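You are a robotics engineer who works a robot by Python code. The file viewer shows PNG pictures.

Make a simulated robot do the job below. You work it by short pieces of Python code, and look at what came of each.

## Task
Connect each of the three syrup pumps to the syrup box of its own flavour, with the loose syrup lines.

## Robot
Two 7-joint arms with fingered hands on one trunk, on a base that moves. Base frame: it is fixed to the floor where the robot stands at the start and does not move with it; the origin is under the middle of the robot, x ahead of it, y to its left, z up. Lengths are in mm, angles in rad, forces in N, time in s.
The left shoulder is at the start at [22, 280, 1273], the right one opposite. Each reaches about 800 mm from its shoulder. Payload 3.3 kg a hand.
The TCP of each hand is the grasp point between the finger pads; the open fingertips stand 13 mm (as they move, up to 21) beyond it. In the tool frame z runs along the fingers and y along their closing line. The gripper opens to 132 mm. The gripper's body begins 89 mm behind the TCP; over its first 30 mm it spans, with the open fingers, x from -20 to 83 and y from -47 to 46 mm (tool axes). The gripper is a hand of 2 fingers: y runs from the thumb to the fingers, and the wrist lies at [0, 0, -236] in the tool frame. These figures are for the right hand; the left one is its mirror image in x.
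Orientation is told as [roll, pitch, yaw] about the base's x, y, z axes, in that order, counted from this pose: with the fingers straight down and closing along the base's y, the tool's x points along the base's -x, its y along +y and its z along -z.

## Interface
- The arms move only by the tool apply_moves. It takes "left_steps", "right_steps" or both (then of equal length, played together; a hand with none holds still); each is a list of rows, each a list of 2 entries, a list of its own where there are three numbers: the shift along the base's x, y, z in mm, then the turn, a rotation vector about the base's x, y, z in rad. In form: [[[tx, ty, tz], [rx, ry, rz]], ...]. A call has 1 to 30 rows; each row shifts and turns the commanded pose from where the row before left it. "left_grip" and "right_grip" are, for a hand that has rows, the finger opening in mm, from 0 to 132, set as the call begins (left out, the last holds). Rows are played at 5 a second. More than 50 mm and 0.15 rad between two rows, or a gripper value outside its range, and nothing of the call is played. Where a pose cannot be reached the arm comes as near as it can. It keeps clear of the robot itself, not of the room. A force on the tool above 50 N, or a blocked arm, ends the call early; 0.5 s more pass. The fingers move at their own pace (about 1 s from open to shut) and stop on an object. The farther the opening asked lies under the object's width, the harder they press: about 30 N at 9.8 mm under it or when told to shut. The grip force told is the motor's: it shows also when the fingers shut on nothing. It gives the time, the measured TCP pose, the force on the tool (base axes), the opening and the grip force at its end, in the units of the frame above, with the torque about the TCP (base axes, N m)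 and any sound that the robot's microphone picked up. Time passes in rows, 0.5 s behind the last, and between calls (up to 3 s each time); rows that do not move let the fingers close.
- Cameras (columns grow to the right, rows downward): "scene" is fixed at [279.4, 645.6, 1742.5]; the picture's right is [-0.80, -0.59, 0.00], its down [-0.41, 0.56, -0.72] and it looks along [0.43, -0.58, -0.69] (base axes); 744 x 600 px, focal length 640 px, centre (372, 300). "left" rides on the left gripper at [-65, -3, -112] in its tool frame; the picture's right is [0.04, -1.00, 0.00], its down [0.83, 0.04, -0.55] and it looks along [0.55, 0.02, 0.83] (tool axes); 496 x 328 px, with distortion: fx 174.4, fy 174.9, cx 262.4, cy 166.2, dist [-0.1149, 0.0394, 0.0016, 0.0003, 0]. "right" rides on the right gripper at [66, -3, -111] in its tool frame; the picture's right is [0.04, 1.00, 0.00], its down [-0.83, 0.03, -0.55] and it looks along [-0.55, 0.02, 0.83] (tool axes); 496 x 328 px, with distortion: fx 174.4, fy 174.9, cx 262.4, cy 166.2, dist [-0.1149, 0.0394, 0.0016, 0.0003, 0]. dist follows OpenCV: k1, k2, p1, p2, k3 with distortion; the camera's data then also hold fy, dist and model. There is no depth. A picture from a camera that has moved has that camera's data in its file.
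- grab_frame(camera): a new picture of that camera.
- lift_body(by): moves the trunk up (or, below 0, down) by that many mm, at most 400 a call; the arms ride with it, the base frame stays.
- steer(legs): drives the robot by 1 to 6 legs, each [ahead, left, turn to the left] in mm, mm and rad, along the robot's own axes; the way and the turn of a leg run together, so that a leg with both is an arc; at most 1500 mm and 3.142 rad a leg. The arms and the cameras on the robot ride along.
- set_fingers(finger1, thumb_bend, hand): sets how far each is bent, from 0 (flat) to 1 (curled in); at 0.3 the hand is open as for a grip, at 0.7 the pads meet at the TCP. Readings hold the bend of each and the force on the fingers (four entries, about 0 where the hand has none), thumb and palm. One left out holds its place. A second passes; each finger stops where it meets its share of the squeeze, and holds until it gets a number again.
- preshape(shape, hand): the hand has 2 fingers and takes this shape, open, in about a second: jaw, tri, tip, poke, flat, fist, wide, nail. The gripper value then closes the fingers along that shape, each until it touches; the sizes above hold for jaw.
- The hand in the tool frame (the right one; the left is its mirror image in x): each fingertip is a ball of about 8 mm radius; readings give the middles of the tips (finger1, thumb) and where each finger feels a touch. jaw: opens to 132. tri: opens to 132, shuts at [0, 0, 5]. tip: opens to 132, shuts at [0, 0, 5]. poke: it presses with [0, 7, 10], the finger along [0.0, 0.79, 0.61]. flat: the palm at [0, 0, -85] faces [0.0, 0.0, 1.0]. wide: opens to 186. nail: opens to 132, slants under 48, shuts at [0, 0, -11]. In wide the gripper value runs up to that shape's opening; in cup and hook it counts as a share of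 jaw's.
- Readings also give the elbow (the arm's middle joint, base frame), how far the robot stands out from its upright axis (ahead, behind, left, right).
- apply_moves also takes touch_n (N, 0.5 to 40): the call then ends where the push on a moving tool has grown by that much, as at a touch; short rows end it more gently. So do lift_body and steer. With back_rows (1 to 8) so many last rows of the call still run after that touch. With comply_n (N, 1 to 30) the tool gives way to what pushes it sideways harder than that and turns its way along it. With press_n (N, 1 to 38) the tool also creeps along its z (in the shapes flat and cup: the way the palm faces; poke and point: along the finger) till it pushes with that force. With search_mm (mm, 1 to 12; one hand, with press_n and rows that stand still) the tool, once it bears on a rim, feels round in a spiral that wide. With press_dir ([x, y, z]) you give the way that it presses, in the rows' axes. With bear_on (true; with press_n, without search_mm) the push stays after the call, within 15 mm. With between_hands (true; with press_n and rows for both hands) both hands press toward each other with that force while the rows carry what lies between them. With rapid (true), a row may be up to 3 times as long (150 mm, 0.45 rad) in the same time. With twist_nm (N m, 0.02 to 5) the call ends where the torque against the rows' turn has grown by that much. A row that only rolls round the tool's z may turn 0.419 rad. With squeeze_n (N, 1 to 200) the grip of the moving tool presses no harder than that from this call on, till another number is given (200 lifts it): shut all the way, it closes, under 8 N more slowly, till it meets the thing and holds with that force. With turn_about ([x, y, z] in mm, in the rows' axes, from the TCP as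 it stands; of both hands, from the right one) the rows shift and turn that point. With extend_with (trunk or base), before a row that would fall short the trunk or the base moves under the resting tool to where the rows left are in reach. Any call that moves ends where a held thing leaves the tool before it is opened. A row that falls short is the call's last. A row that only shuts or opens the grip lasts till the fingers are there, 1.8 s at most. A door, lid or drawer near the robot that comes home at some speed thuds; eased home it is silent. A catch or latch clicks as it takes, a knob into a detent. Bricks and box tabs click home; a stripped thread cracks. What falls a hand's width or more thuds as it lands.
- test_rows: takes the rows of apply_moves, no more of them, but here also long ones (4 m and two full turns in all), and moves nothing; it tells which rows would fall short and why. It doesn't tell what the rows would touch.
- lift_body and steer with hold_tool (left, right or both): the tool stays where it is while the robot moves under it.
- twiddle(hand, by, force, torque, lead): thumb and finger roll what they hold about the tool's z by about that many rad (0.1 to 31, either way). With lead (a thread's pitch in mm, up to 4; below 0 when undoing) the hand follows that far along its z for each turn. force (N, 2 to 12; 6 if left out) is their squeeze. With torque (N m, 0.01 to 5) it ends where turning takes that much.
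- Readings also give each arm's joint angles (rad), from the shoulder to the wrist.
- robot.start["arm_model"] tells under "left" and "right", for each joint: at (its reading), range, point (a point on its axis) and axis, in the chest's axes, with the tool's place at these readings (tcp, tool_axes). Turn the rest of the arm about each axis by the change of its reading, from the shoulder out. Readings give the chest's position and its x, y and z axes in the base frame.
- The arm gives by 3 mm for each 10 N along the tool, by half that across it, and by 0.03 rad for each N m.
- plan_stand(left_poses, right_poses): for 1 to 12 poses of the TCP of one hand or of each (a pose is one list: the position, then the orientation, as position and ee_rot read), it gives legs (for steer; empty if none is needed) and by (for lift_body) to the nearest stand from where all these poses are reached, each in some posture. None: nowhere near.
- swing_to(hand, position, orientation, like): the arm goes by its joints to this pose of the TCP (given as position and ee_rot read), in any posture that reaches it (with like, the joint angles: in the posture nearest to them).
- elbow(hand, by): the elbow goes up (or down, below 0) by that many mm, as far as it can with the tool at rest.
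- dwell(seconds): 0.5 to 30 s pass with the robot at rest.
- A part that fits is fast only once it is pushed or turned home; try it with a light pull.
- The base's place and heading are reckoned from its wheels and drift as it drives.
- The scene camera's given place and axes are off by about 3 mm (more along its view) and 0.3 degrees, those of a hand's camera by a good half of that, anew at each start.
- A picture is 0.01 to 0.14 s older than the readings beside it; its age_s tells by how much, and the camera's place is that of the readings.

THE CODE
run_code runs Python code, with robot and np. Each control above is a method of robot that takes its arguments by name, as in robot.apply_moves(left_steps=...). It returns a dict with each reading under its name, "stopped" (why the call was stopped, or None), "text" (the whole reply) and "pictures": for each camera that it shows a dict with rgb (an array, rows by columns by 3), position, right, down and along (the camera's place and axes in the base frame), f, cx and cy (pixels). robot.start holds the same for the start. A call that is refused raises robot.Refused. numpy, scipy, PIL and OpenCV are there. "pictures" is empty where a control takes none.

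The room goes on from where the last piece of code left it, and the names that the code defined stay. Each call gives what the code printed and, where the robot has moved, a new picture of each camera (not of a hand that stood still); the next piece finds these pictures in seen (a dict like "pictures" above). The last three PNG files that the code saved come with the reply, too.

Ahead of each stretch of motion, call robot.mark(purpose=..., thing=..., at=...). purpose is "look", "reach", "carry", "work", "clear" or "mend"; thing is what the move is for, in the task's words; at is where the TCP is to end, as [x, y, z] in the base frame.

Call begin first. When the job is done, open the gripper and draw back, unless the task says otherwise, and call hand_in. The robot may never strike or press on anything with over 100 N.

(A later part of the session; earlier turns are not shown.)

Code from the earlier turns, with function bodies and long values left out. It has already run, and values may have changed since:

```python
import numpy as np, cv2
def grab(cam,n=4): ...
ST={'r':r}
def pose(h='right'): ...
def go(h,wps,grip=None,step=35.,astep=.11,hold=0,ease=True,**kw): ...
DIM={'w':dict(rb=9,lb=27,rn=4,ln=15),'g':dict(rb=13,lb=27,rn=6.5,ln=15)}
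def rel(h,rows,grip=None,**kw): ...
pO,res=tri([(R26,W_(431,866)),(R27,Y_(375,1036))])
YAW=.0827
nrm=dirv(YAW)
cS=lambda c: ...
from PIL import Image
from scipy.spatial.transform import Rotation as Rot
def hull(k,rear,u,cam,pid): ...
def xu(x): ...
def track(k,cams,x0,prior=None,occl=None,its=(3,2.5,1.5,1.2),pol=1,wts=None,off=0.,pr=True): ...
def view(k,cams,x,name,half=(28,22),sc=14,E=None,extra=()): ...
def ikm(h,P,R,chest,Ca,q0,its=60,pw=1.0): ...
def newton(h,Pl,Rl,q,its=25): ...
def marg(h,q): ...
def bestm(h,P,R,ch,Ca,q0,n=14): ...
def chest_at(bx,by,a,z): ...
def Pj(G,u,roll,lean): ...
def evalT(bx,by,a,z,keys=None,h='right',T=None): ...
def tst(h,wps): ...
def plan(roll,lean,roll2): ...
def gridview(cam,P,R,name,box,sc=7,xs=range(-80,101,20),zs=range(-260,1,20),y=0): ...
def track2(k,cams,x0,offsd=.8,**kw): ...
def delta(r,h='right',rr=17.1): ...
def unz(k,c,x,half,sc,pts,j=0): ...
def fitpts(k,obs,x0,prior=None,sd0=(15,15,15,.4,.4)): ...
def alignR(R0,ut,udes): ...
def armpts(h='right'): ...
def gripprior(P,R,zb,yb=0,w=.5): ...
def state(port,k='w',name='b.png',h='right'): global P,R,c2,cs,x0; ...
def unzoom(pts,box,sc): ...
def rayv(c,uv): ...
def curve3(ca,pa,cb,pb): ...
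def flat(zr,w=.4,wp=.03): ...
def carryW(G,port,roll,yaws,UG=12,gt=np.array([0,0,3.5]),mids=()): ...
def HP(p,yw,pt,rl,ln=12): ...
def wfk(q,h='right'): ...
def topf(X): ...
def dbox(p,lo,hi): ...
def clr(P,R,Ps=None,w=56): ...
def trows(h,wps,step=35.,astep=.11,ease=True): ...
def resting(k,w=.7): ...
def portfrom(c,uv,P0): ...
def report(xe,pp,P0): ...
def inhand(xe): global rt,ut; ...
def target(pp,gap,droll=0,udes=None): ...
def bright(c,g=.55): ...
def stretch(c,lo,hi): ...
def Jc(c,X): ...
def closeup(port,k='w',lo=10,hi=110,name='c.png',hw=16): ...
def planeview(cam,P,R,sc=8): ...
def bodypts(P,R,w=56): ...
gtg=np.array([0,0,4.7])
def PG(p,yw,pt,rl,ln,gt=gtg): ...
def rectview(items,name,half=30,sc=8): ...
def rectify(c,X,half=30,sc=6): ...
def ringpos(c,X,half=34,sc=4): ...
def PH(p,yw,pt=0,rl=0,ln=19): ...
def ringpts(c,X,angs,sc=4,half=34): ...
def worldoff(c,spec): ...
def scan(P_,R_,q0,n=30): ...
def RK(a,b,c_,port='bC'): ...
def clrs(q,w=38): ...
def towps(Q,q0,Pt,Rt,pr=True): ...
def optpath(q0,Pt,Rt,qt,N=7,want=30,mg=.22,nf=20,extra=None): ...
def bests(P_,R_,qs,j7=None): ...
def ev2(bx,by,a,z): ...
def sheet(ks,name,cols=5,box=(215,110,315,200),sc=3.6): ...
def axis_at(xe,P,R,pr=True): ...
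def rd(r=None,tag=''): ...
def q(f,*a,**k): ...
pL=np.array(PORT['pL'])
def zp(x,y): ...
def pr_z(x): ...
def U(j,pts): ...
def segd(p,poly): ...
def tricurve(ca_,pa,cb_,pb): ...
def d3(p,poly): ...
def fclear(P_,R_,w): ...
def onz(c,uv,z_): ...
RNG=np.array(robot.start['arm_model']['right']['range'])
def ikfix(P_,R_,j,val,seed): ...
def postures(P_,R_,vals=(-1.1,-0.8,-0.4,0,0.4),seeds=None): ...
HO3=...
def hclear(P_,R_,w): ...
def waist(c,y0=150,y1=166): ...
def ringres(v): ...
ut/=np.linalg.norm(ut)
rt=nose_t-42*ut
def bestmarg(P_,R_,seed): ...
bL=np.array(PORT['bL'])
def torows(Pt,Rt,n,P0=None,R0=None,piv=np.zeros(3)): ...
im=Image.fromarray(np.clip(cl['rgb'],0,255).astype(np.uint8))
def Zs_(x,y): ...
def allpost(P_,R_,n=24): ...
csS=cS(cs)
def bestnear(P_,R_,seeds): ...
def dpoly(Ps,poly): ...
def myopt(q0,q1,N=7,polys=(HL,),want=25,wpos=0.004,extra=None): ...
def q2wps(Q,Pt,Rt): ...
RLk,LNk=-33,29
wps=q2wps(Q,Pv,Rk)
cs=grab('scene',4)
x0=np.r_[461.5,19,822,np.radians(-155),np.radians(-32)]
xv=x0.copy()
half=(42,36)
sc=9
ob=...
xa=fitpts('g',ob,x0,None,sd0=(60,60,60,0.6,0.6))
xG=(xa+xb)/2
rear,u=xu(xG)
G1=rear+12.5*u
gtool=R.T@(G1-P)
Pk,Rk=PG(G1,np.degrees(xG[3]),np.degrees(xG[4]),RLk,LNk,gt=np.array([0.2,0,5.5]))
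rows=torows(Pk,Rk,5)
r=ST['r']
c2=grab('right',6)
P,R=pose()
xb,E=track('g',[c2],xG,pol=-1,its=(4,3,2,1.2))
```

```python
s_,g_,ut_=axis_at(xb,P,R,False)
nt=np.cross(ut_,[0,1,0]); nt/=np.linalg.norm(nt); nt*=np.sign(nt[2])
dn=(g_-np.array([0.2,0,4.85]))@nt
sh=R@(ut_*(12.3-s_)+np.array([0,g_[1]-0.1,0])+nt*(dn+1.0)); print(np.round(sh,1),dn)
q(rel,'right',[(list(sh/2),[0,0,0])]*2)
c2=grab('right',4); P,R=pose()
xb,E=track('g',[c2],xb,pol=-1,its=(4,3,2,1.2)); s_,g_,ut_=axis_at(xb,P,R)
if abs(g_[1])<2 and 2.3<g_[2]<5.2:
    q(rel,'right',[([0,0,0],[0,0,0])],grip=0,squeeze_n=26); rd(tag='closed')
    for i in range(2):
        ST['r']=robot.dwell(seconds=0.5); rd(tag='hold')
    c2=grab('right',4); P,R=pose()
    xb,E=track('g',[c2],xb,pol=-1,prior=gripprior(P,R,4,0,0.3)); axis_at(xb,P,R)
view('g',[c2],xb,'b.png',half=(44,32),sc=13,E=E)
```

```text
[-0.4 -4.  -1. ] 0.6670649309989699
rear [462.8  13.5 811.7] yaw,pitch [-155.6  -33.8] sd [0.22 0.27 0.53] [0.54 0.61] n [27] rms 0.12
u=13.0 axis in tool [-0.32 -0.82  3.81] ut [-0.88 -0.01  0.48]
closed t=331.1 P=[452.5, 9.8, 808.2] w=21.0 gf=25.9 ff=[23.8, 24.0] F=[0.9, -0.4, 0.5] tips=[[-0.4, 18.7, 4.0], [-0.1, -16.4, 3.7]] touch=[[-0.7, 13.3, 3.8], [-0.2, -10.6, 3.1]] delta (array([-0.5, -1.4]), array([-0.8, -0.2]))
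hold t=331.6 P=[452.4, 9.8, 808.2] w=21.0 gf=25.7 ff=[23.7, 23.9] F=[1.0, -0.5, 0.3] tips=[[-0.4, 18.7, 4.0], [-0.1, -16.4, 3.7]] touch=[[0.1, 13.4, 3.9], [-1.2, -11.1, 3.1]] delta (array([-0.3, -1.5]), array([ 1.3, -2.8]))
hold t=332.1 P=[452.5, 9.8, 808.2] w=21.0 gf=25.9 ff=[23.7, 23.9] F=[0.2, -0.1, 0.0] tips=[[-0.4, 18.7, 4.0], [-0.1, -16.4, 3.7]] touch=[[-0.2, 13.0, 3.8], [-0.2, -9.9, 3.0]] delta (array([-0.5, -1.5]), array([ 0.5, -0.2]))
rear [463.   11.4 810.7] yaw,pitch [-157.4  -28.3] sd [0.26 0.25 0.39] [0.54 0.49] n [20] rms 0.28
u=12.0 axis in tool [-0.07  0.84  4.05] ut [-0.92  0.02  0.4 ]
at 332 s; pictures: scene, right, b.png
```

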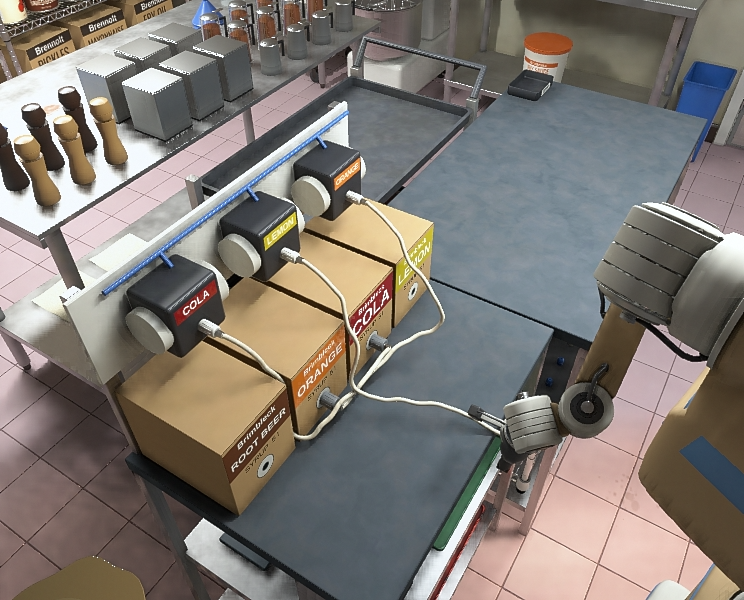

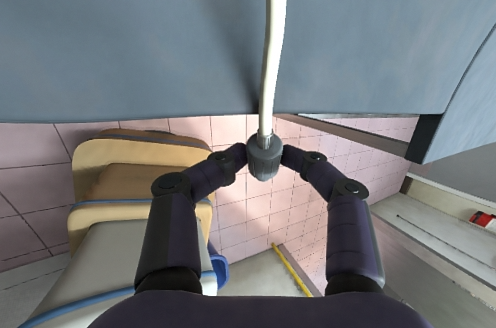

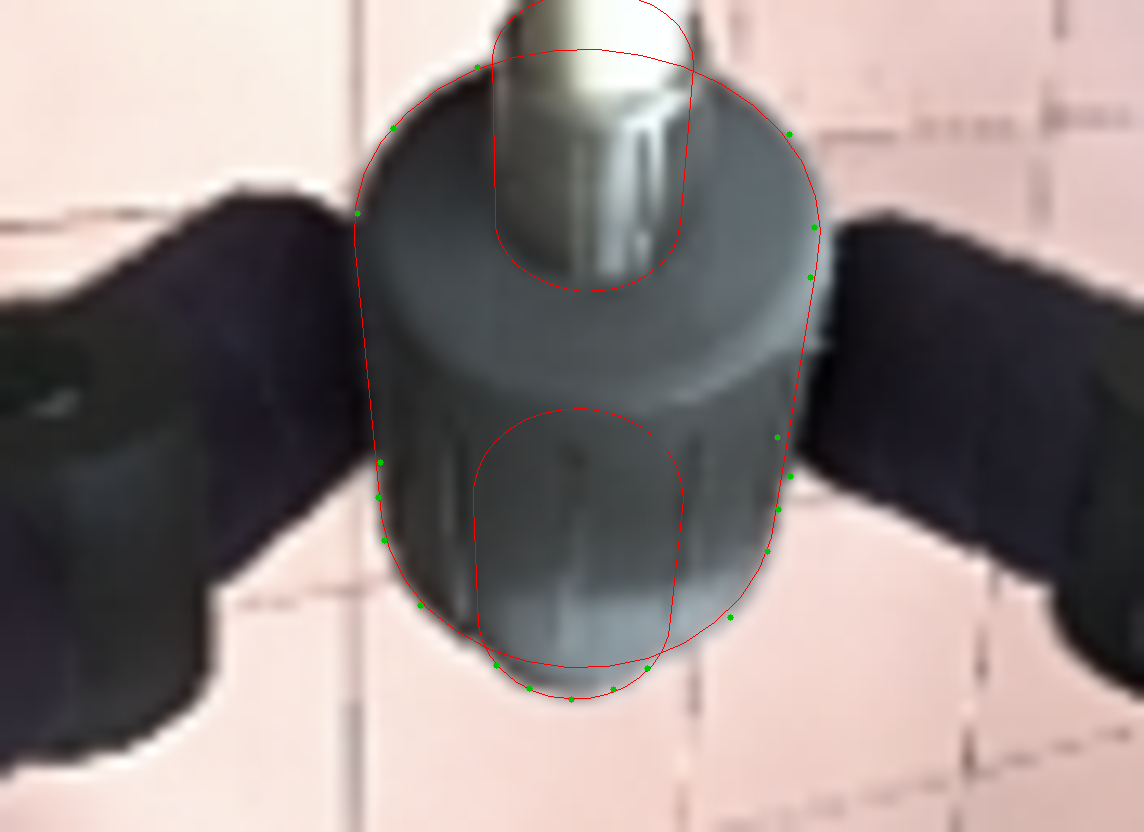

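```python
inhand(xb); ut0,rt0=ut.copy(),rt.copy(); print(ut,rt)
qn=np.array(ST['r']['right_joint angles']); LNg=np.degrees(np.arcsin(ut[2])); print(LNg,qn)
BP=bodypts(np.zeros(3),np.eye(3),22)+[(rt+8*ut,13),(rt+22*ut,13),(rt+37*ut,7)]; BPp=np.array([p for p,_ in BP]); BPr=np.array([r_ for _,r_ in BP])
for rl in (0,-8,6):
    Pb,Rb=PG(bL-48*nrm,np.degrees(YAW),0,rl,LNg); Ps,Rs=PG(bL-8*nrm,np.degrees(YAW),0,rl,LNg)
    print('roll',rl,'orange clr',round((dpoly(Pb+BPp@Rb.T,HO3)-BPr-4).min()),round((dpoly(Ps+BPp@Rs.T,HO3)-BPr-4).min()))
    for sd in (np.array([-0.7,1.2,-1.95,0.9,1.0,-0.4,1.7]),np.array([-0.7,0.5,1.9,0.7,-1.0,-0.8,-1.2]),np.array([-0.9,0.7,-0.6,0.9,1.0,0.2,0.8])):
        a,b=bestnear(Pb,Rb,[sd]); a2,b2=bestnear(Ps,Rs,[a]); print('   ',np.round(a,2),round(b,2),np.round(a2,2),round(b2,2),np.round(wfk(a)[2][3]))
```

```text
[-0.92  0.02  0.4 ] [10.91  0.58 -0.68]
23.328493533830766 [-0.93  0.25 -0.11  1.97  0.86 -1.43  2.28]
roll 0 orange clr 19 24
    [-0.65  1.22 -1.96  1.02  0.99 -0.4   1.6 ] 0.47 [-0.68  1.19 -1.93  0.8   0.93 -0.29  1.77] 0.48 [ 578.    4. 1264.]
    [-0.74  0.3   1.85  0.99 -1.07 -0.63 -0.97] 0.39 [-0.75  0.46  1.82  0.76 -0.99 -0.6  -1.05] 0.4 [ 411.  -76. 1162.]
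    [-0.76  1.23 -1.78  1.04  0.97 -0.35  1.54] 0.39 [-0.75  1.19 -1.78  0.81  0.91 -0.24  1.71] 0.4 [ 577.   -2. 1271.]
roll -8 orange clr 25 35
    [-0.77  1.05 -2.02  0.67  1.14 -0.44  1.84] 0.33 [-0.78  0.94 -2.29  0.23  0.98 -0.53  2.33] 0.19 [ 547.  -33. 1245.]
    [-0.71  0.42  2.17  0.66 -1.15 -0.73 -1.25] 0.32 [-0.75  0.6   2.24  0.34 -0.95 -0.73 -1.47] 0.31 [ 441.  -71. 1173.]
    [-0.78  1.05 -1.98  0.67  1.14 -0.43  1.82] 0.33 [-0.78  0.94 -2.29  0.23  0.98 -0.53  2.33] 0.19 [ 547.  -34. 1246.]
roll 6 orange clr 9 16
    [-0.56  1.31 -1.94  1.2   0.84 -0.41  1.5 ] 0.59 [-0.56  1.3  -1.93  1.01  0.78 -0.29  1.63] 0.59 [ 591.   24. 1278.]
    [-0.61  0.24  1.92  1.15 -0.99 -0.84 -1.11] 0.47 [-0.62  0.38  1.88  0.96 -0.89 -0.81 -1.17] 0.53 [ 398.  -52. 1135.]
    [-0.76  1.32 -1.66  1.21  0.8  -0.36  1.42] 0.4 [-0.75  1.3  -1.64  1.02  0.74 -0.23  1.54] 0.41 [ 590.   16. 1286.]
at 332 s; pictures: none, as the robot has not moved
```

```python
rl=1
Pb,Rb=PG(bL-48*nrm,np.degrees(YAW),0,rl,LNg); Ps,Rs=PG(bL-8*nrm,np.degrees(YAW),0,rl,LNg)
Wa=PG(np.array([448,2,858.]),-150,-22,-30,LNg)
qa,ma=bestnear(*Wa,[qn]); print(np.round(qa,2),ma)
q1,m1=bestnear(Pb,Rb,[np.array([-0.7,1.2,-1.9,1.0,1.0,-0.4,1.6])])
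def ex(p,Rm,t):
    return [max(0,np.linalg.norm(p-np.array([829,92,1078]))-440)*0.05, max(0,p[1]-(20-170*t))*0.01]
Q=myopt(qa,q1,N=7,polys=(HO3,),want=22,extra=ex)
wps=[Wa]
e0=Wa[0]-wfk(qa)[0]
for q_ in Q[1:-1]:
    p,Rm,_=wfk(q_); wps.append((p,Rm))
wps.append((Pb,Rb))
for q_,(P_,R_) in zip(Q,wps):
    uu=R_@ut0
    print(np.round(q_,2),np.round(P_),np.round(R_[:,2],2),'plug yaw %.0f pitch %.0f'%(np.degrees(np.arctan2(uu[1],uu[0])),np.degrees(np.arcsin(uu[2]))),np.round(clr(P_,R_,None,22)),round((dpoly(P_+BPp@R_.T,HO3)-BPr-4).min()),round((P_+BPp@R_.T)[:,2].min()))
print(trows('right',wps)[:400])
```

```text
[-1.    0.56 -0.34  2.21  1.14 -1.62  2.18] 0.14906106567442978
[-1.    0.56 -0.34  2.21  1.14 -1.62  2.18] [447.   4. 862.] [ 0.17 -0.43 -0.89] plug yaw -149 pitch -21 [32  1] 207 849
[-0.92  0.81 -0.6   2.16  1.16 -1.68  2.1 ] [479. -15. 871.] [ 0.29 -0.5  -0.81] plug yaw -127 pitch -13 [26  1] 168 856
[-0.88  0.96 -0.83  2.09  1.15 -1.6   2.01] [513. -45. 873.] [ 0.43 -0.5  -0.75] plug yaw -109 pitch -5 [28  1] 128 858
[-0.86  1.04 -1.04  1.98  1.13 -1.45  1.93] [546. -80. 873.] [ 0.55 -0.43 -0.72] plug yaw -90 pitch 3 [28  1] 91 858
[-0.85  1.1  -1.24  1.84  1.1  -1.27  1.86] [ 578. -113.  871.] [ 0.62 -0.33 -0.71] plug yaw -72 pitch 9 [28  1] 62 858
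[-0.83  1.13 -1.43  1.66  1.06 -1.06  1.78] [ 609. -142.  869.] [ 0.63 -0.22 -0.75] plug yaw -52 pitch 12 [28  1] 41 858
[-0.8   1.16 -1.61  1.47  1.02 -0.84  1.71] [ 640. -162.  868.] [ 0.59 -0.11 -0.8 ] plug yaw -31 pitch 11 [29  1] 30 859
[-0.75  1.19 -1.77  1.27  0.99 -0.62  1.64] [ 675. -169.  868.] [ 0.5  -0.03 -0.87] plug yaw -12 pitch 6 [32  1] 23 862
[-0.67  1.24 -1.91  1.06  0.96 -0.39  1.56] [ 718. -153.  870.] [ 0.4   0.02 -0.92] plug yaw 6 pitch -0 [35  0] 17 865
every row is in reach
at 332 s; pictures: scene
```

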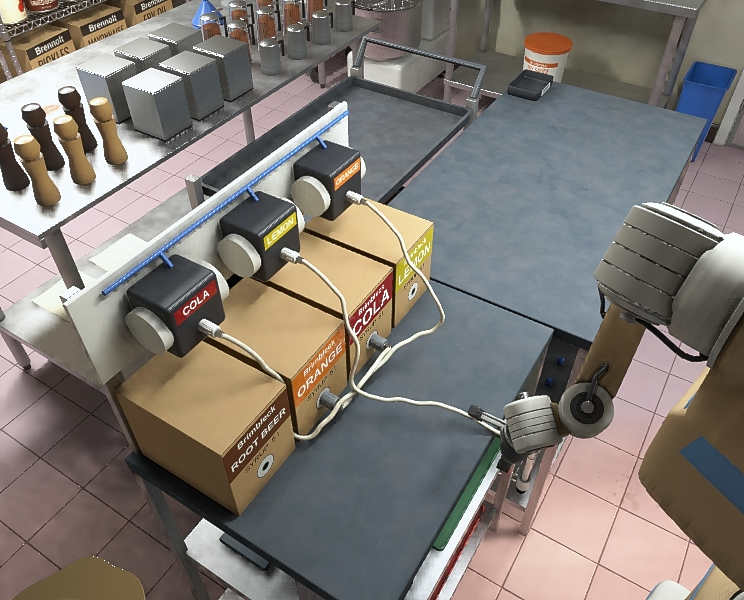

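```python
wps2=[wps[0]]+[(P_+np.array([0,0,dz]),R_) for (P_,R_),dz in zip(wps[1:-1],(6,10,10,10,9,7,4))]+[wps[-1]]
print(trows('right',wps2)[:200])
robot.mark(purpose='carry',thing='grey plug of the lemon syrup line',at=[float(v) for v in Pb])
q(go,'right',wps2,step=28,astep=0.11)
print(ST['r']['stopped']); rd(tag='at box'); print(ST['r']['right_joint angles'])
c2=grab('right',6); cs=grab('scene',4); P,R=pose()
uu=R@ut0; x0=np.r_[P+R@rt0,np.arctan2(uu[1],uu[0]),np.arcsin(uu[2])]
xv=x0.copy(); half=(44,42); sc=12
view('g',[c2],xv,'b.png',half=half,sc=sc)
```

```text
every row is in reach
stopped in row 29 (right hand): the held thing left the tool; the commanded pose is now the measured one
at box t=338.4 P=[705.1, -161.2, 871.2] w=9.5 gf=23.4 ff=[0.0, 0.4] F=[-0.5, 0.4, -0.4] tips=[[0.2, 4.1, -0.3], [-0.2, -7.0, 2.5]] touch=[None, [-4.8, -29.1, -37.2]] delta (None, [None, [-4.8, -29.1, -37.2]])
[-0.522, 1.196, -2.175, 1.101, 1.021, -0.559, 1.698]
at 340 s; pictures: scene, right, b.png
```

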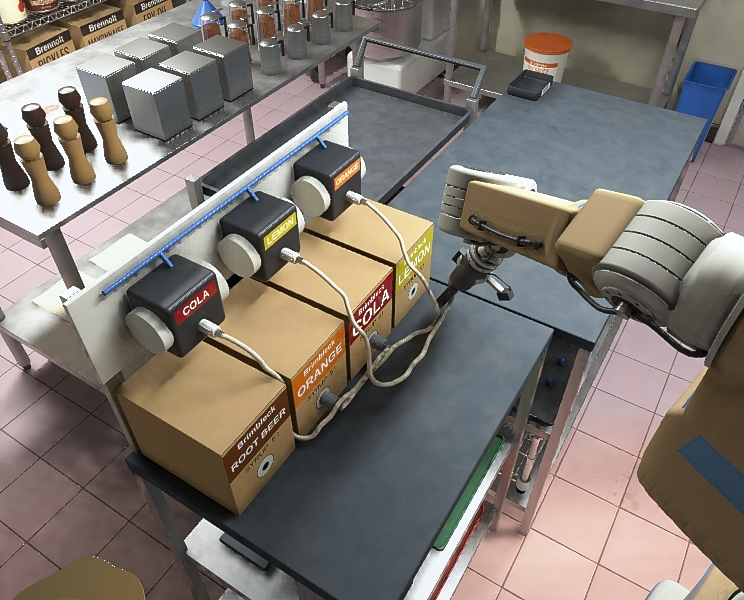

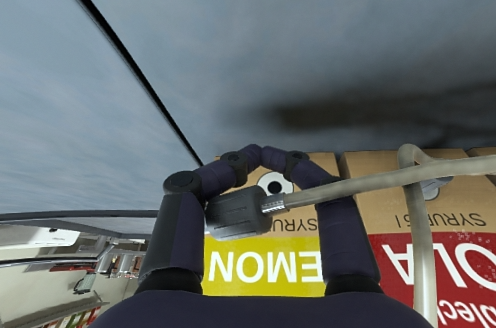

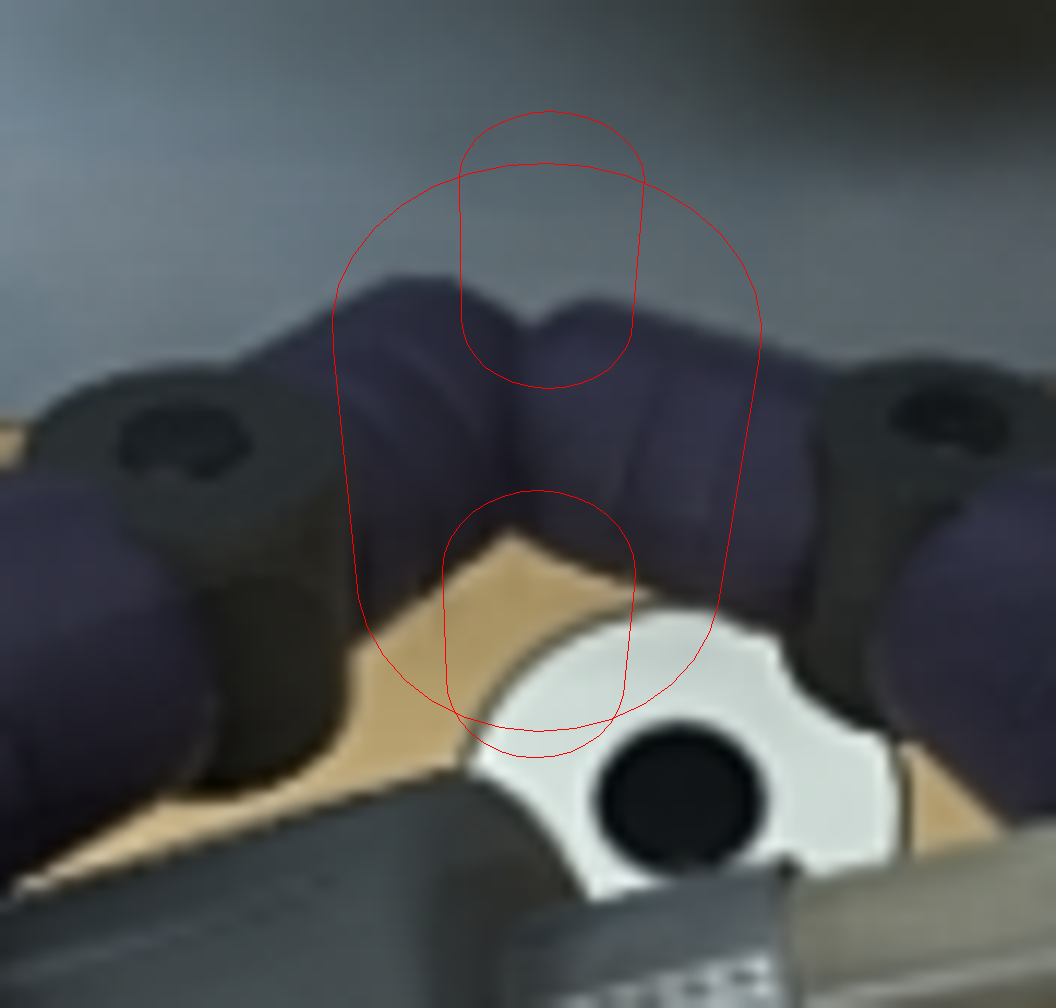

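```python
c2=grab('right',6); cs=grab('scene',6); csS=cS(cs); P,R=pose()
Image.fromarray(np.clip(c2['rgb'],0,255).astype(np.uint8)).resize((1488,984),Image.BICUBIC).save('a.png')
Image.fromarray(np.clip(cs['rgb'],0,255).astype(np.uint8)).crop((280,230,520,430)).resize((1440,1200),Image.BICUBIC).save('b.png')
qn=np.array(ST['r']['right_joint angles'])
for G_ in ((630,-165),(600,-160),(670,-185)):
    s_=''
    for yw in (-60,-75,-90,-100):
        Pq,Rq=PG(np.array([G_[0],G_[1],835.]),yw,0,0,20)
        a,b=bestnear(Pq,Rq,[qn,np.array([-0.3,1.3,-1.8,1.6,0.2,-0.6,2.7])]); s_+=' | %d: %.2f j7 %.2f'%(yw,b,a[6])
    print(G_,s_)
```

```text
(630, -165)  | -60: 0.48 j7 2.52 | -75: 0.29 j7 2.71 | -90: 0.04 j7 2.96 | -100: -0.11 j7 3.11
(600, -160)  | -60: 0.53 j7 2.48 | -75: 0.31 j7 2.69 | -90: 0.05 j7 2.95 | -100: -0.11 j7 3.12
(670, -185)  | -60: 0.40 j7 2.60 | -75: 0.26 j7 2.74 | -90: 0.10 j7 1.52 | -100: 0.07 j7 2.93
at 343 s; pictures: a.png, b.png
```

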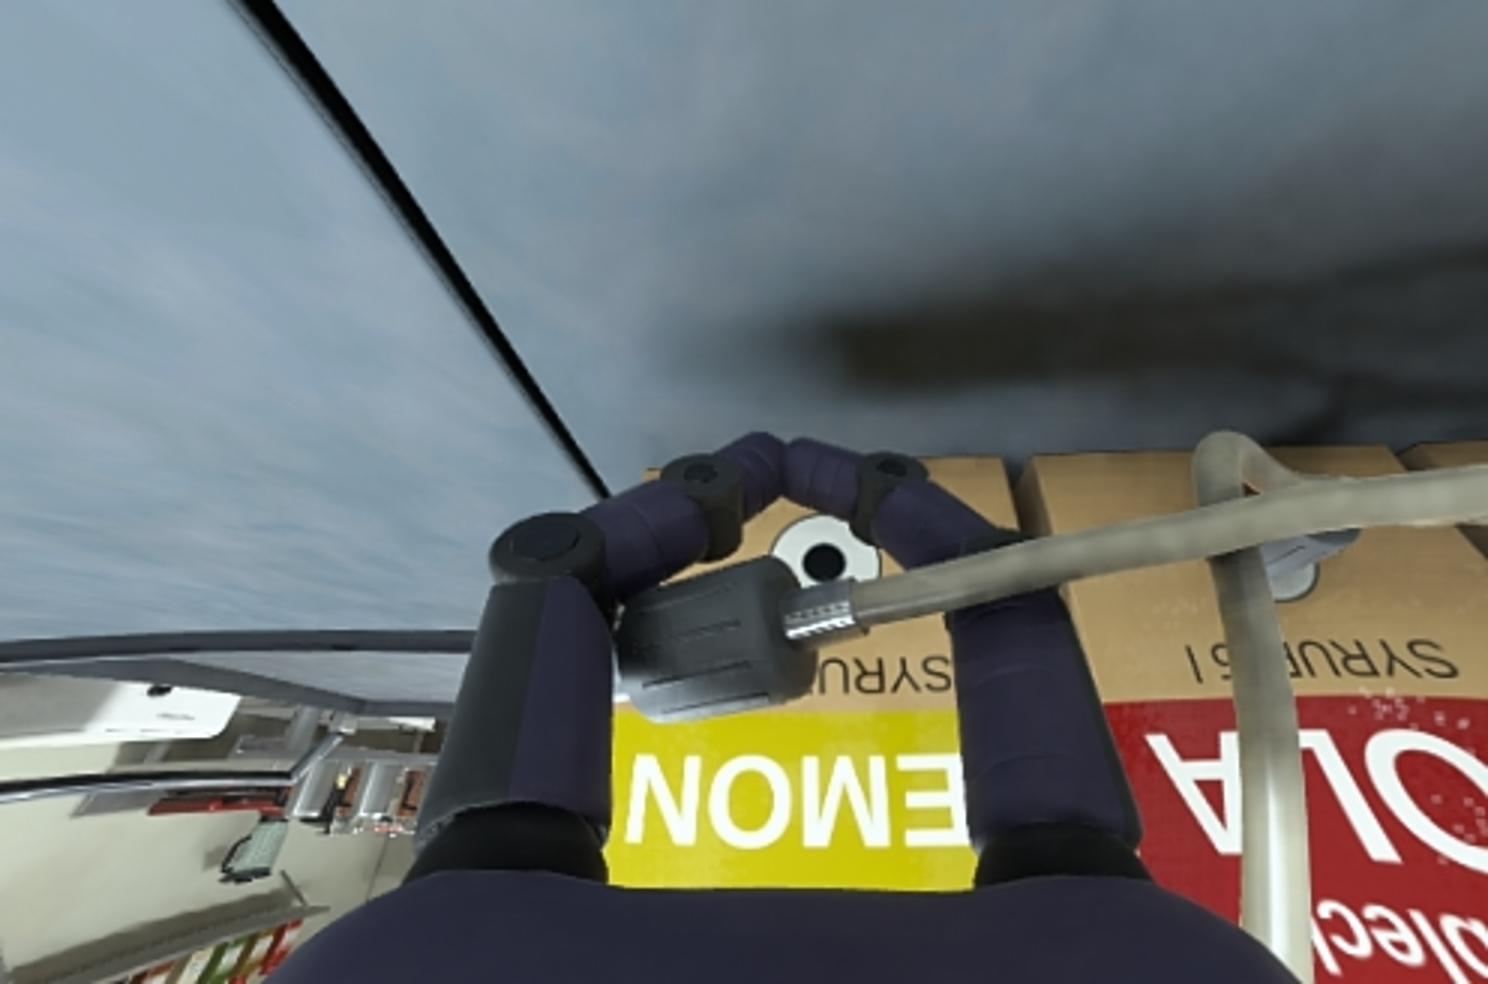

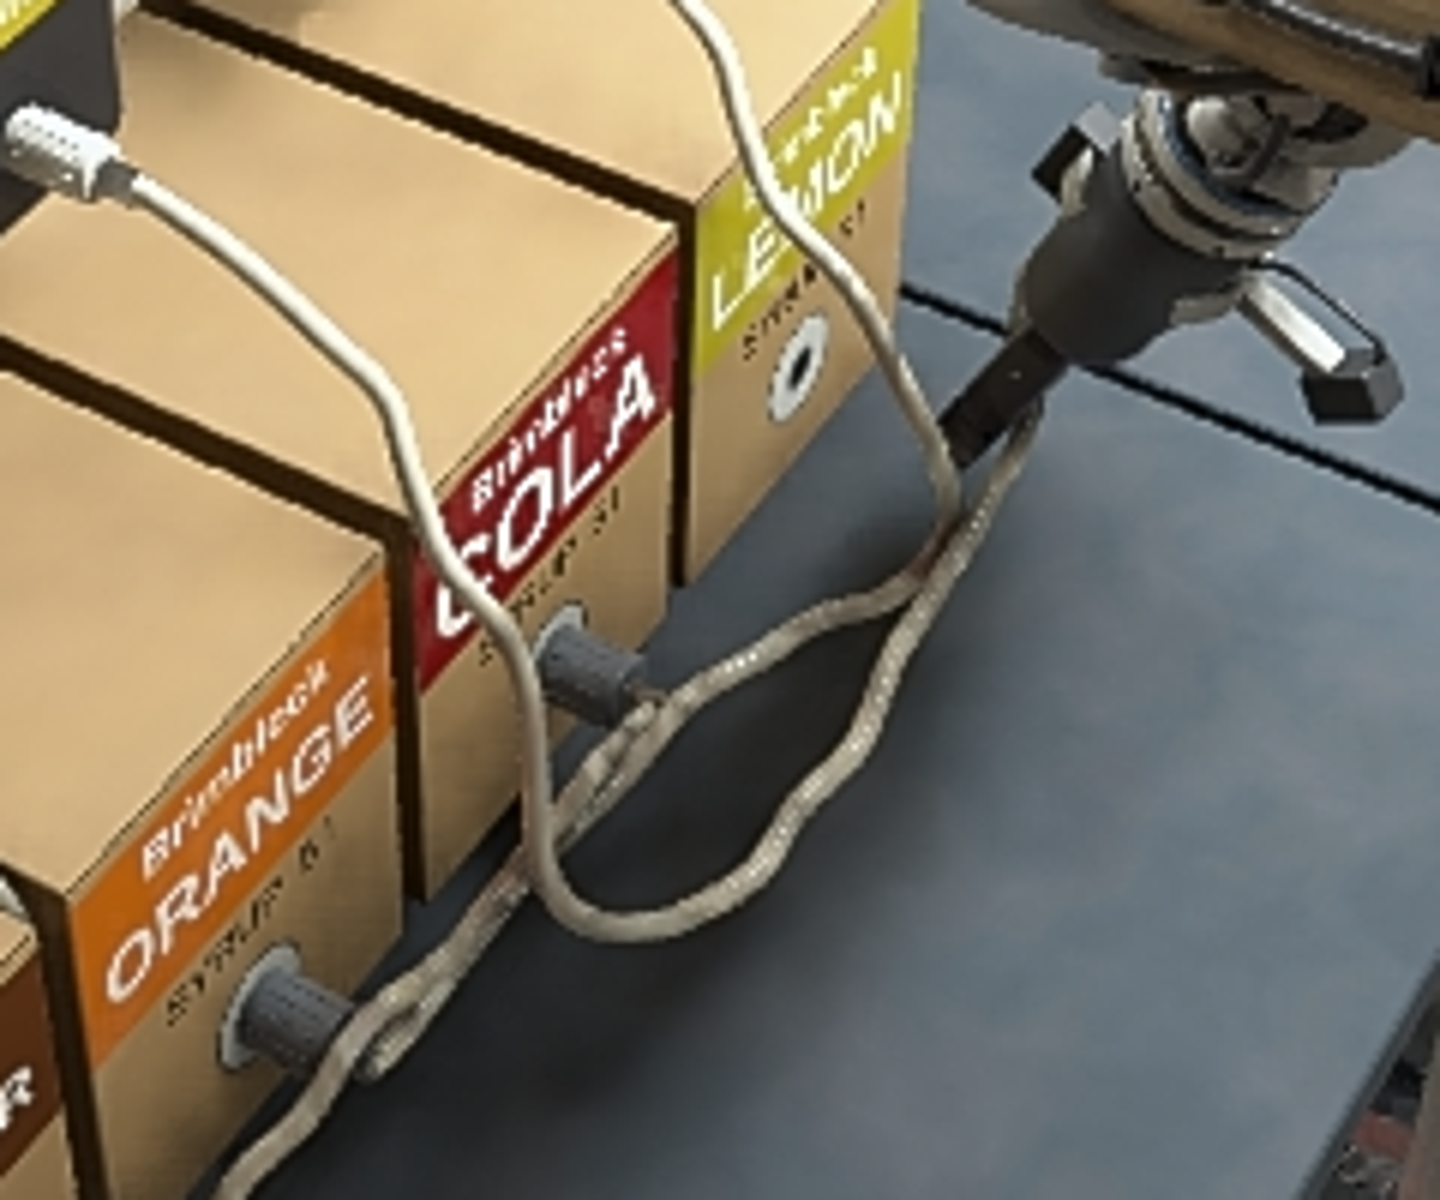

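```python
P,R=pose(); yh=np.degrees(np.arctan2(R[1,1],R[0,1]))-90; print(yh,np.degrees(np.arcsin(R[2,0])))
wps=[PG(np.array([668,-160,850.]),yh,0,0,24),PG(np.array([636,-156,843.]),yh-14,0,0,22),PG(np.array([628,-152,840.]),-70,0,0,18)]
print(trows('right',wps)[:200],[np.round(clr(P_,R_,None,0)) for P_,R_ in wps],[round(hclear(P_,R_,0)) for P_,R_ in wps])
robot.mark(purpose='mend',thing='grey plug of the lemon syrup line',at=[float(v) for v in wps[-1][0]])
q(go,'right',wps,step=22,astep=0.12)
r=ST['r']; print(r['stopped'],{k_:r.get('right_'+k_) for k_ in ['position','width','fingertips','touch','finger forces','contact_force','joint angles']})
```

```text
-1.3643643816681958 -25.6112134423478
every row is in reach [array([20,  0]), array([13,  0]), array([10,  0])] [25, 35, 15]
None {'position': [626.6, -150.2, 843.6], 'width': 0.1, 'fingertips': [[-0.1, 7.4, 6.3], [-0.2, -6.5, 5.3]], 'touch': None, 'finger forces': [0.2, 0.0, 0.0, 0.0, 0.1, 0.0], 'contact_force': [0.0, 1.1, 0.1], 'joint angles': [-0.337, 1.431, -1.881, 1.48, 0.367, -0.202, 2.686]}
at 348 s; pictures: scene, right
```

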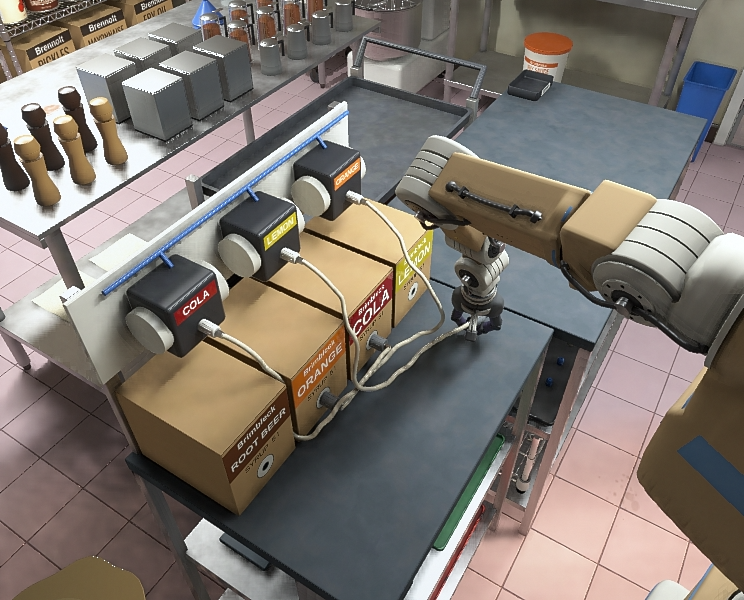

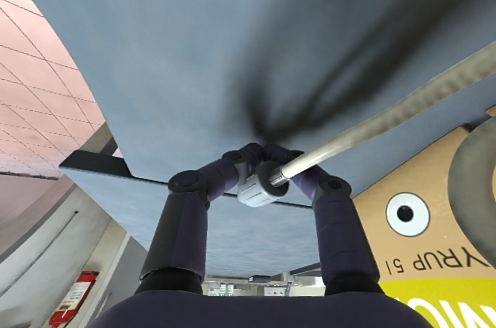

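```python
import inspect
cA=grab('right',4); cSa=grab('scene',4)
Image.fromarray(cA['rgb']).resize((1488,984),Image.BICUBIC).save('a.png')
Image.fromarray(cSa['rgb']).resize((1488,1200),Image.BICUBIC).save('b.png')
P,R=pose(); print(P,R)
rd()
print(gtg)
```

```text
[ 626.6 -150.2  843.6] [[-0.33  0.94  0.1 ]
 [ 0.89  0.35 -0.29]
 [-0.31 -0.   -0.95]]
 t=348.0 P=[626.6, -150.2, 843.6] w=0.1 gf=22.2 ff=[0.2, 0.1] F=[0.0, 1.1, 0.1] tips=[[-0.1, 7.4, 6.3], [-0.2, -6.5, 5.3]] touch=None delta (array([nan, nan]), array([nan, nan]))
[0.  0.  4.7]
at 348 s; pictures: a.png, b.png
```

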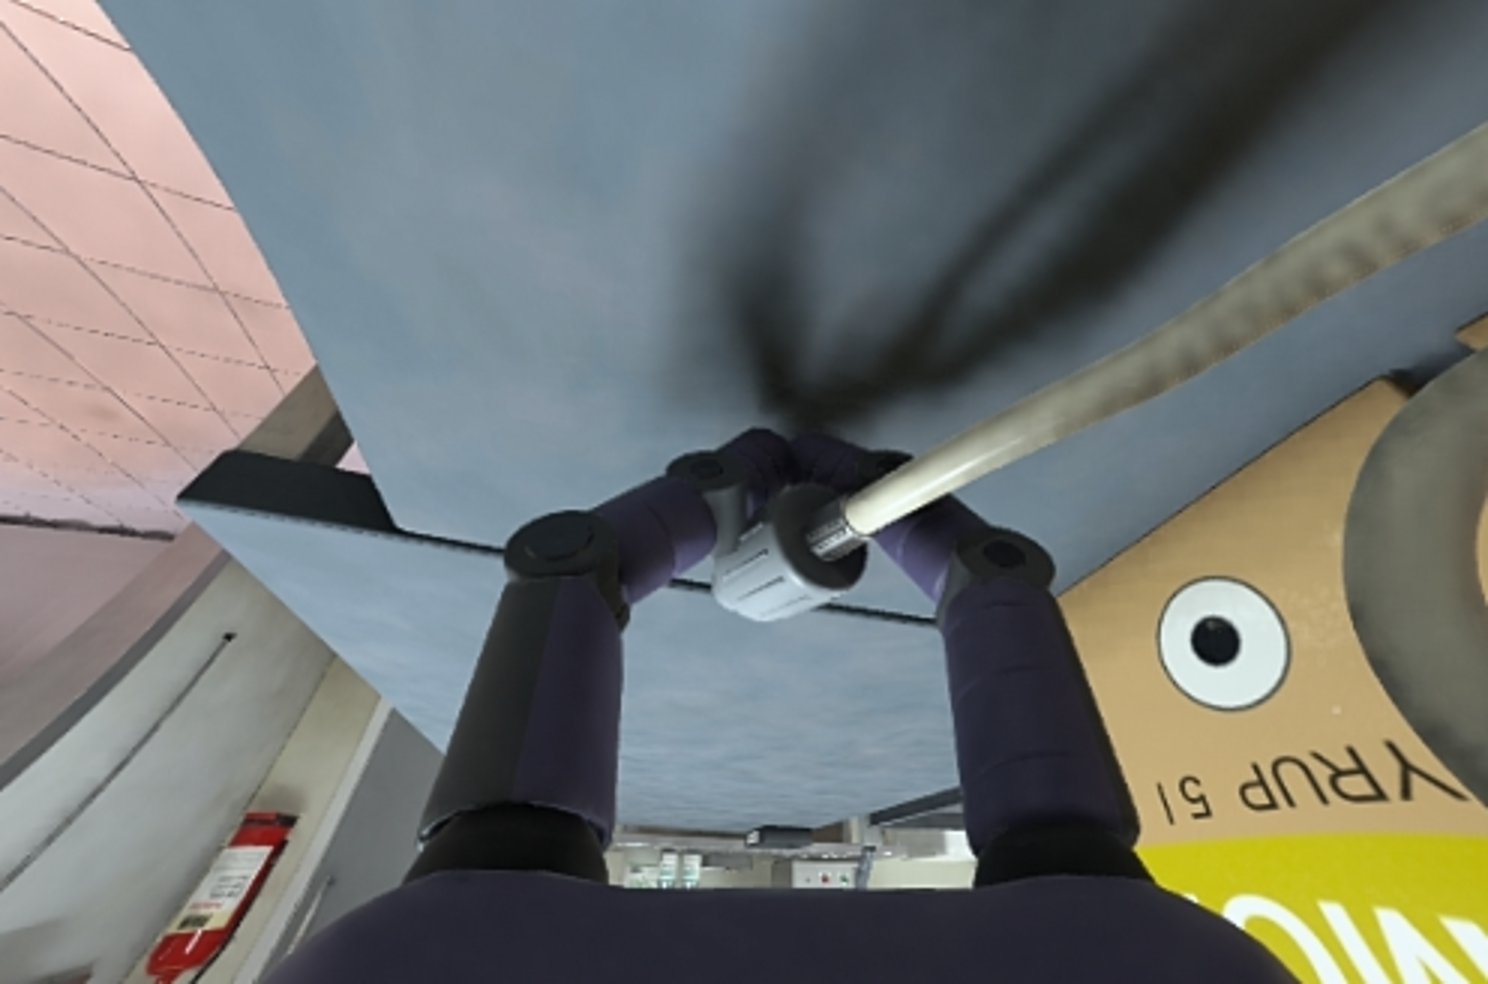

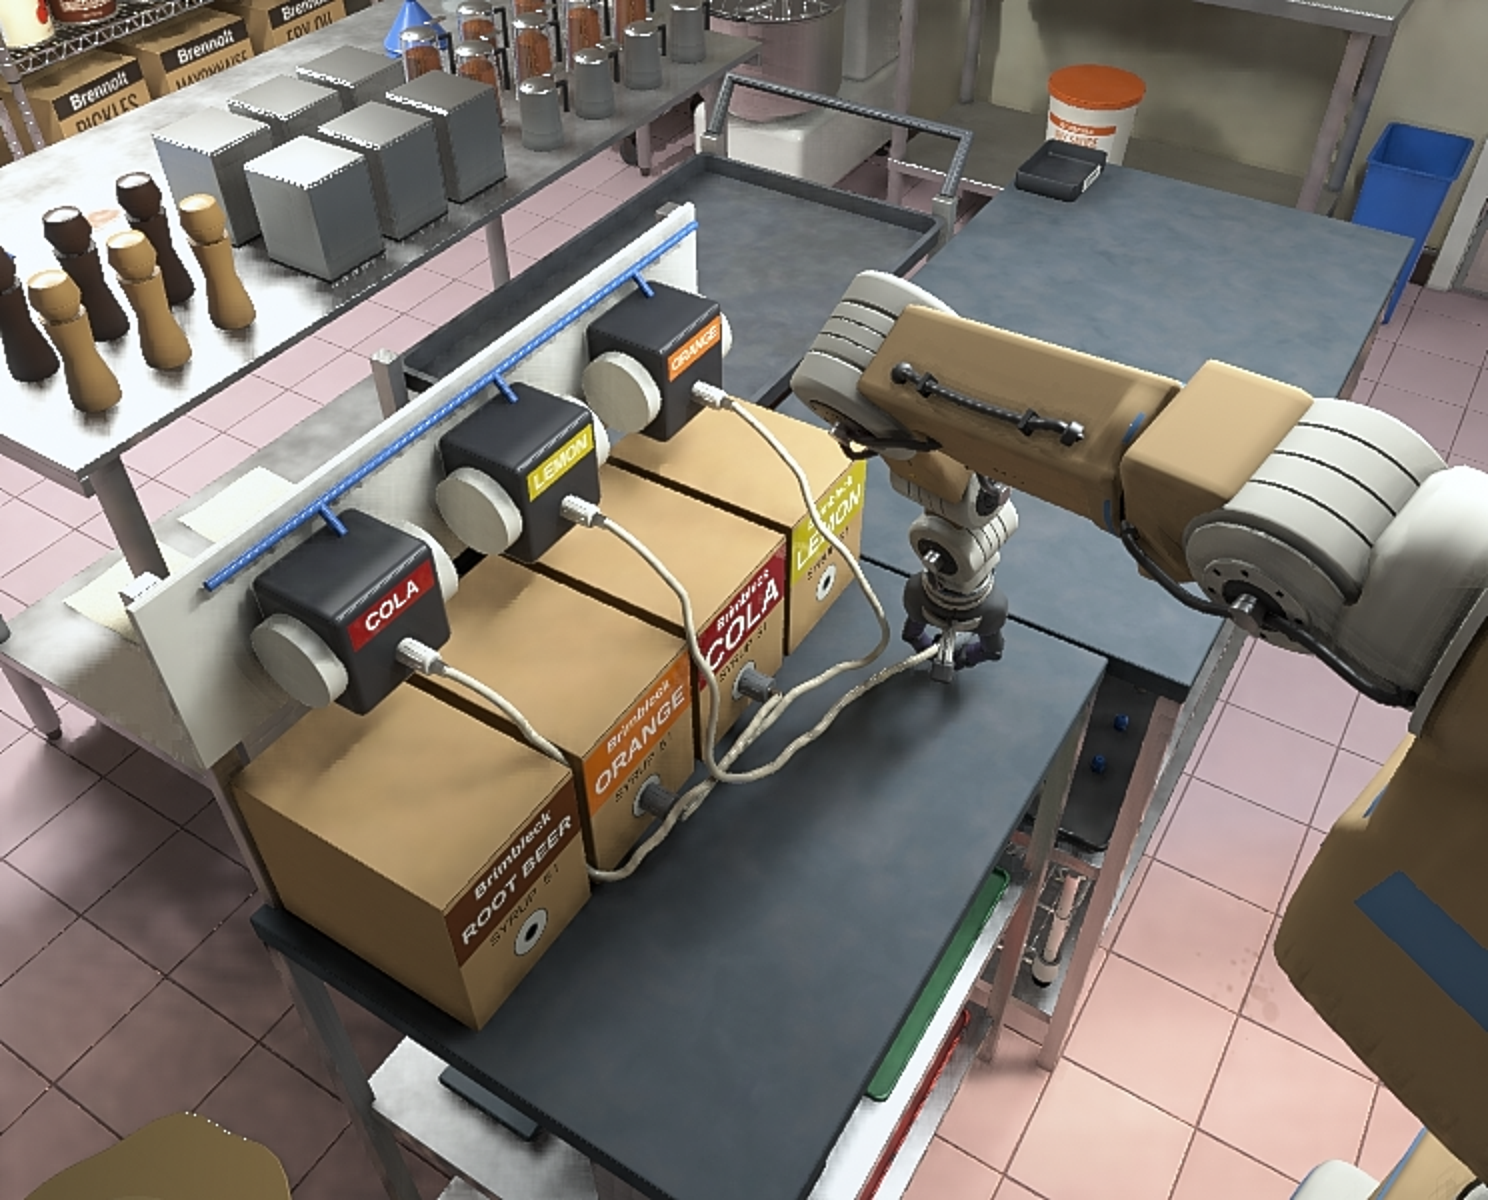

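```python
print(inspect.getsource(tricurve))
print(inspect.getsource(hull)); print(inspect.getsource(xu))
print(RNG)
print(np.round(HO3[::max(1,len(HO3)//20)]))
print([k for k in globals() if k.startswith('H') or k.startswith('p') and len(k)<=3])
print(pL,bL,bC,bO,pO)
r=ST['r']; print({k:r[k] for k in r if k not in('pictures','text')})
im=Image.fromarray(cSa['rgb']).crop((280,230,520,410)).resize((1440,1080),Image.BICUBIC); im.save('b.png')
im=Image.fromarray(cA['rgb']).crop((200,120,340,230)).resize((1400,1100),Image.BICUBIC); im.save('a.png')
```

```text
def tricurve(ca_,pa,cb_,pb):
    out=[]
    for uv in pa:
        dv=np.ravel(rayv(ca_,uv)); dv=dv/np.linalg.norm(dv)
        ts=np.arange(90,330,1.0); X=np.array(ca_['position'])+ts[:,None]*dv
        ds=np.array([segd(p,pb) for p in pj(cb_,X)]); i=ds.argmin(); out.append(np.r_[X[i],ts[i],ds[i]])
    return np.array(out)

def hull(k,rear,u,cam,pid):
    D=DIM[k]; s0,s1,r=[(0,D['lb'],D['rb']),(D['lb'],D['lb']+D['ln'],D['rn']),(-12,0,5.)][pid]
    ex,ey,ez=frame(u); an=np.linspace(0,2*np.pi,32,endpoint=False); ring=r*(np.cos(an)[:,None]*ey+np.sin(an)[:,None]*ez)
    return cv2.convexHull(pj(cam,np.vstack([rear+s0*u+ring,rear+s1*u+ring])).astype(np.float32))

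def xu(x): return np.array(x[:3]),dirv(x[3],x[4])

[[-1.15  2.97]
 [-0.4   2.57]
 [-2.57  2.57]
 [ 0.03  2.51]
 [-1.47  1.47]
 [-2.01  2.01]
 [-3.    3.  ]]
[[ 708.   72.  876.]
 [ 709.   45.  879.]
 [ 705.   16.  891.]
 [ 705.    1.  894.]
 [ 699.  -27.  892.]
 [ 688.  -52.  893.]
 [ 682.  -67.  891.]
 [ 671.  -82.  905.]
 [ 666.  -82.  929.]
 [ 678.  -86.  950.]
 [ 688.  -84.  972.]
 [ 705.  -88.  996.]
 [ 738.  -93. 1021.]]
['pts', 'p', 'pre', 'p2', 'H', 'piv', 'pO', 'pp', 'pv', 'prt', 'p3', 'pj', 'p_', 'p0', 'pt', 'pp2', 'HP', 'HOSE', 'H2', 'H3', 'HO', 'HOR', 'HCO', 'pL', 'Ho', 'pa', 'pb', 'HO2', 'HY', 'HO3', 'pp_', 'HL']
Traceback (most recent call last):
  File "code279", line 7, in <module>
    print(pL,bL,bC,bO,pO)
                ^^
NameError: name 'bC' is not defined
at 348 s; pictures: none, as the robot has not moved
```

```python
print(pL,bL,pO)
r=ST['r']; print({k:r[k] for k in r if k not in('pictures','text')})
im=Image.fromarray(cSa['rgb']).crop((280,230,520,410)).resize((1440,1080),Image.BICUBIC); im.save('b.png')
im=Image.fromarray(cA['rgb']).crop((200,120,340,230)).resize((1400,1100),Image.BICUBIC); im.save('a.png')
print(DIM)
```

```text
[ 868.28   94.95 1078.12] [ 767.67 -148.53  865.96] [ 898.54  -92.35 1070.44]
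{'stopped': None, 'time': 348.0, 'left_position': [-128.0, 519.0, 1344.9], 'left_ee_rot': [0.0, 0.003, 1.422], 'left_contact_force': [0.0, -1.0, 1.0], 'left_wrist_torque': [0.01, -0.01, -0.01], 'left_width': 131.9, 'left_gripper_force': 0.0, 'left_shape': 'jaw', 'left_bend': [0.3, 0.3], 'left_finger forces': [0.0, 0.1, 0.1, 0.0, 0.0, 0.1], 'left_fingertips': [[0.2, 74.4, 4.5], [-0.1, -75.1, 5.4]], 'left_joint angles': [2.7, 0.33, -2.162, 1.641, -1.461, 1.023, -2.107], 'left_elbow': [-278.5, 358.3, 1606.4], 'right_position': [626.6, -150.2, 843.6], 'right_ee_rot': [-0.003, -0.314, -1.216], 'right_contact_force': [0.0, 1.1, 0.1], 'right_wrist_torque': [0.01, 0.01, 0.02], 'right_width': 0.1, 'right_gripper_force': 22.2, 'right_shape': 'jaw', 'right_bend': [0.7, 0.7], 'right_finger forces': [0.2, 0.0, 0.0, 0.0, 0.1, 0.0], 'right_fingertips': [[-0.1, 7.4, 6.3], [-0.2, -6.5, 5.3]], 'right_joint angles': [-0.337, 1.431, -1.881, 1.48, 0.367, -0.202, 2.686], 'right_elbow': [606.2, 58.7, 1295.2], "right joints allow a turn about the tool's z of": [0.349, -5.76], 'trunk travel left (down, up)': [-638.0, 123.0], 'robot x, y, heading': [47.4, 147.2, 1.424], 'stands out': [430.0, 295.0, 420.0, 660.0], 'chest position': [50.2, 151.7, 1356.3], 'chest axes': [[0.1474, 0.9891, -0.0036], [-0.9891, 0.1474, 0.0018], [0.0023, 0.0033, 1.0]]}
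{'w': {'rb': np.float64(9.139432042159937), 'lb': np.float64(27.095212397042946), 'rn': np.float64(3.7258669395678874), 'ln': np.float64(14.867668679616795)}, 'g': {'rb': 12.6, 'lb': 27, 'rn': 6.7, 'ln': 15}}
at 348 s; pictures: b.png, a.png
```

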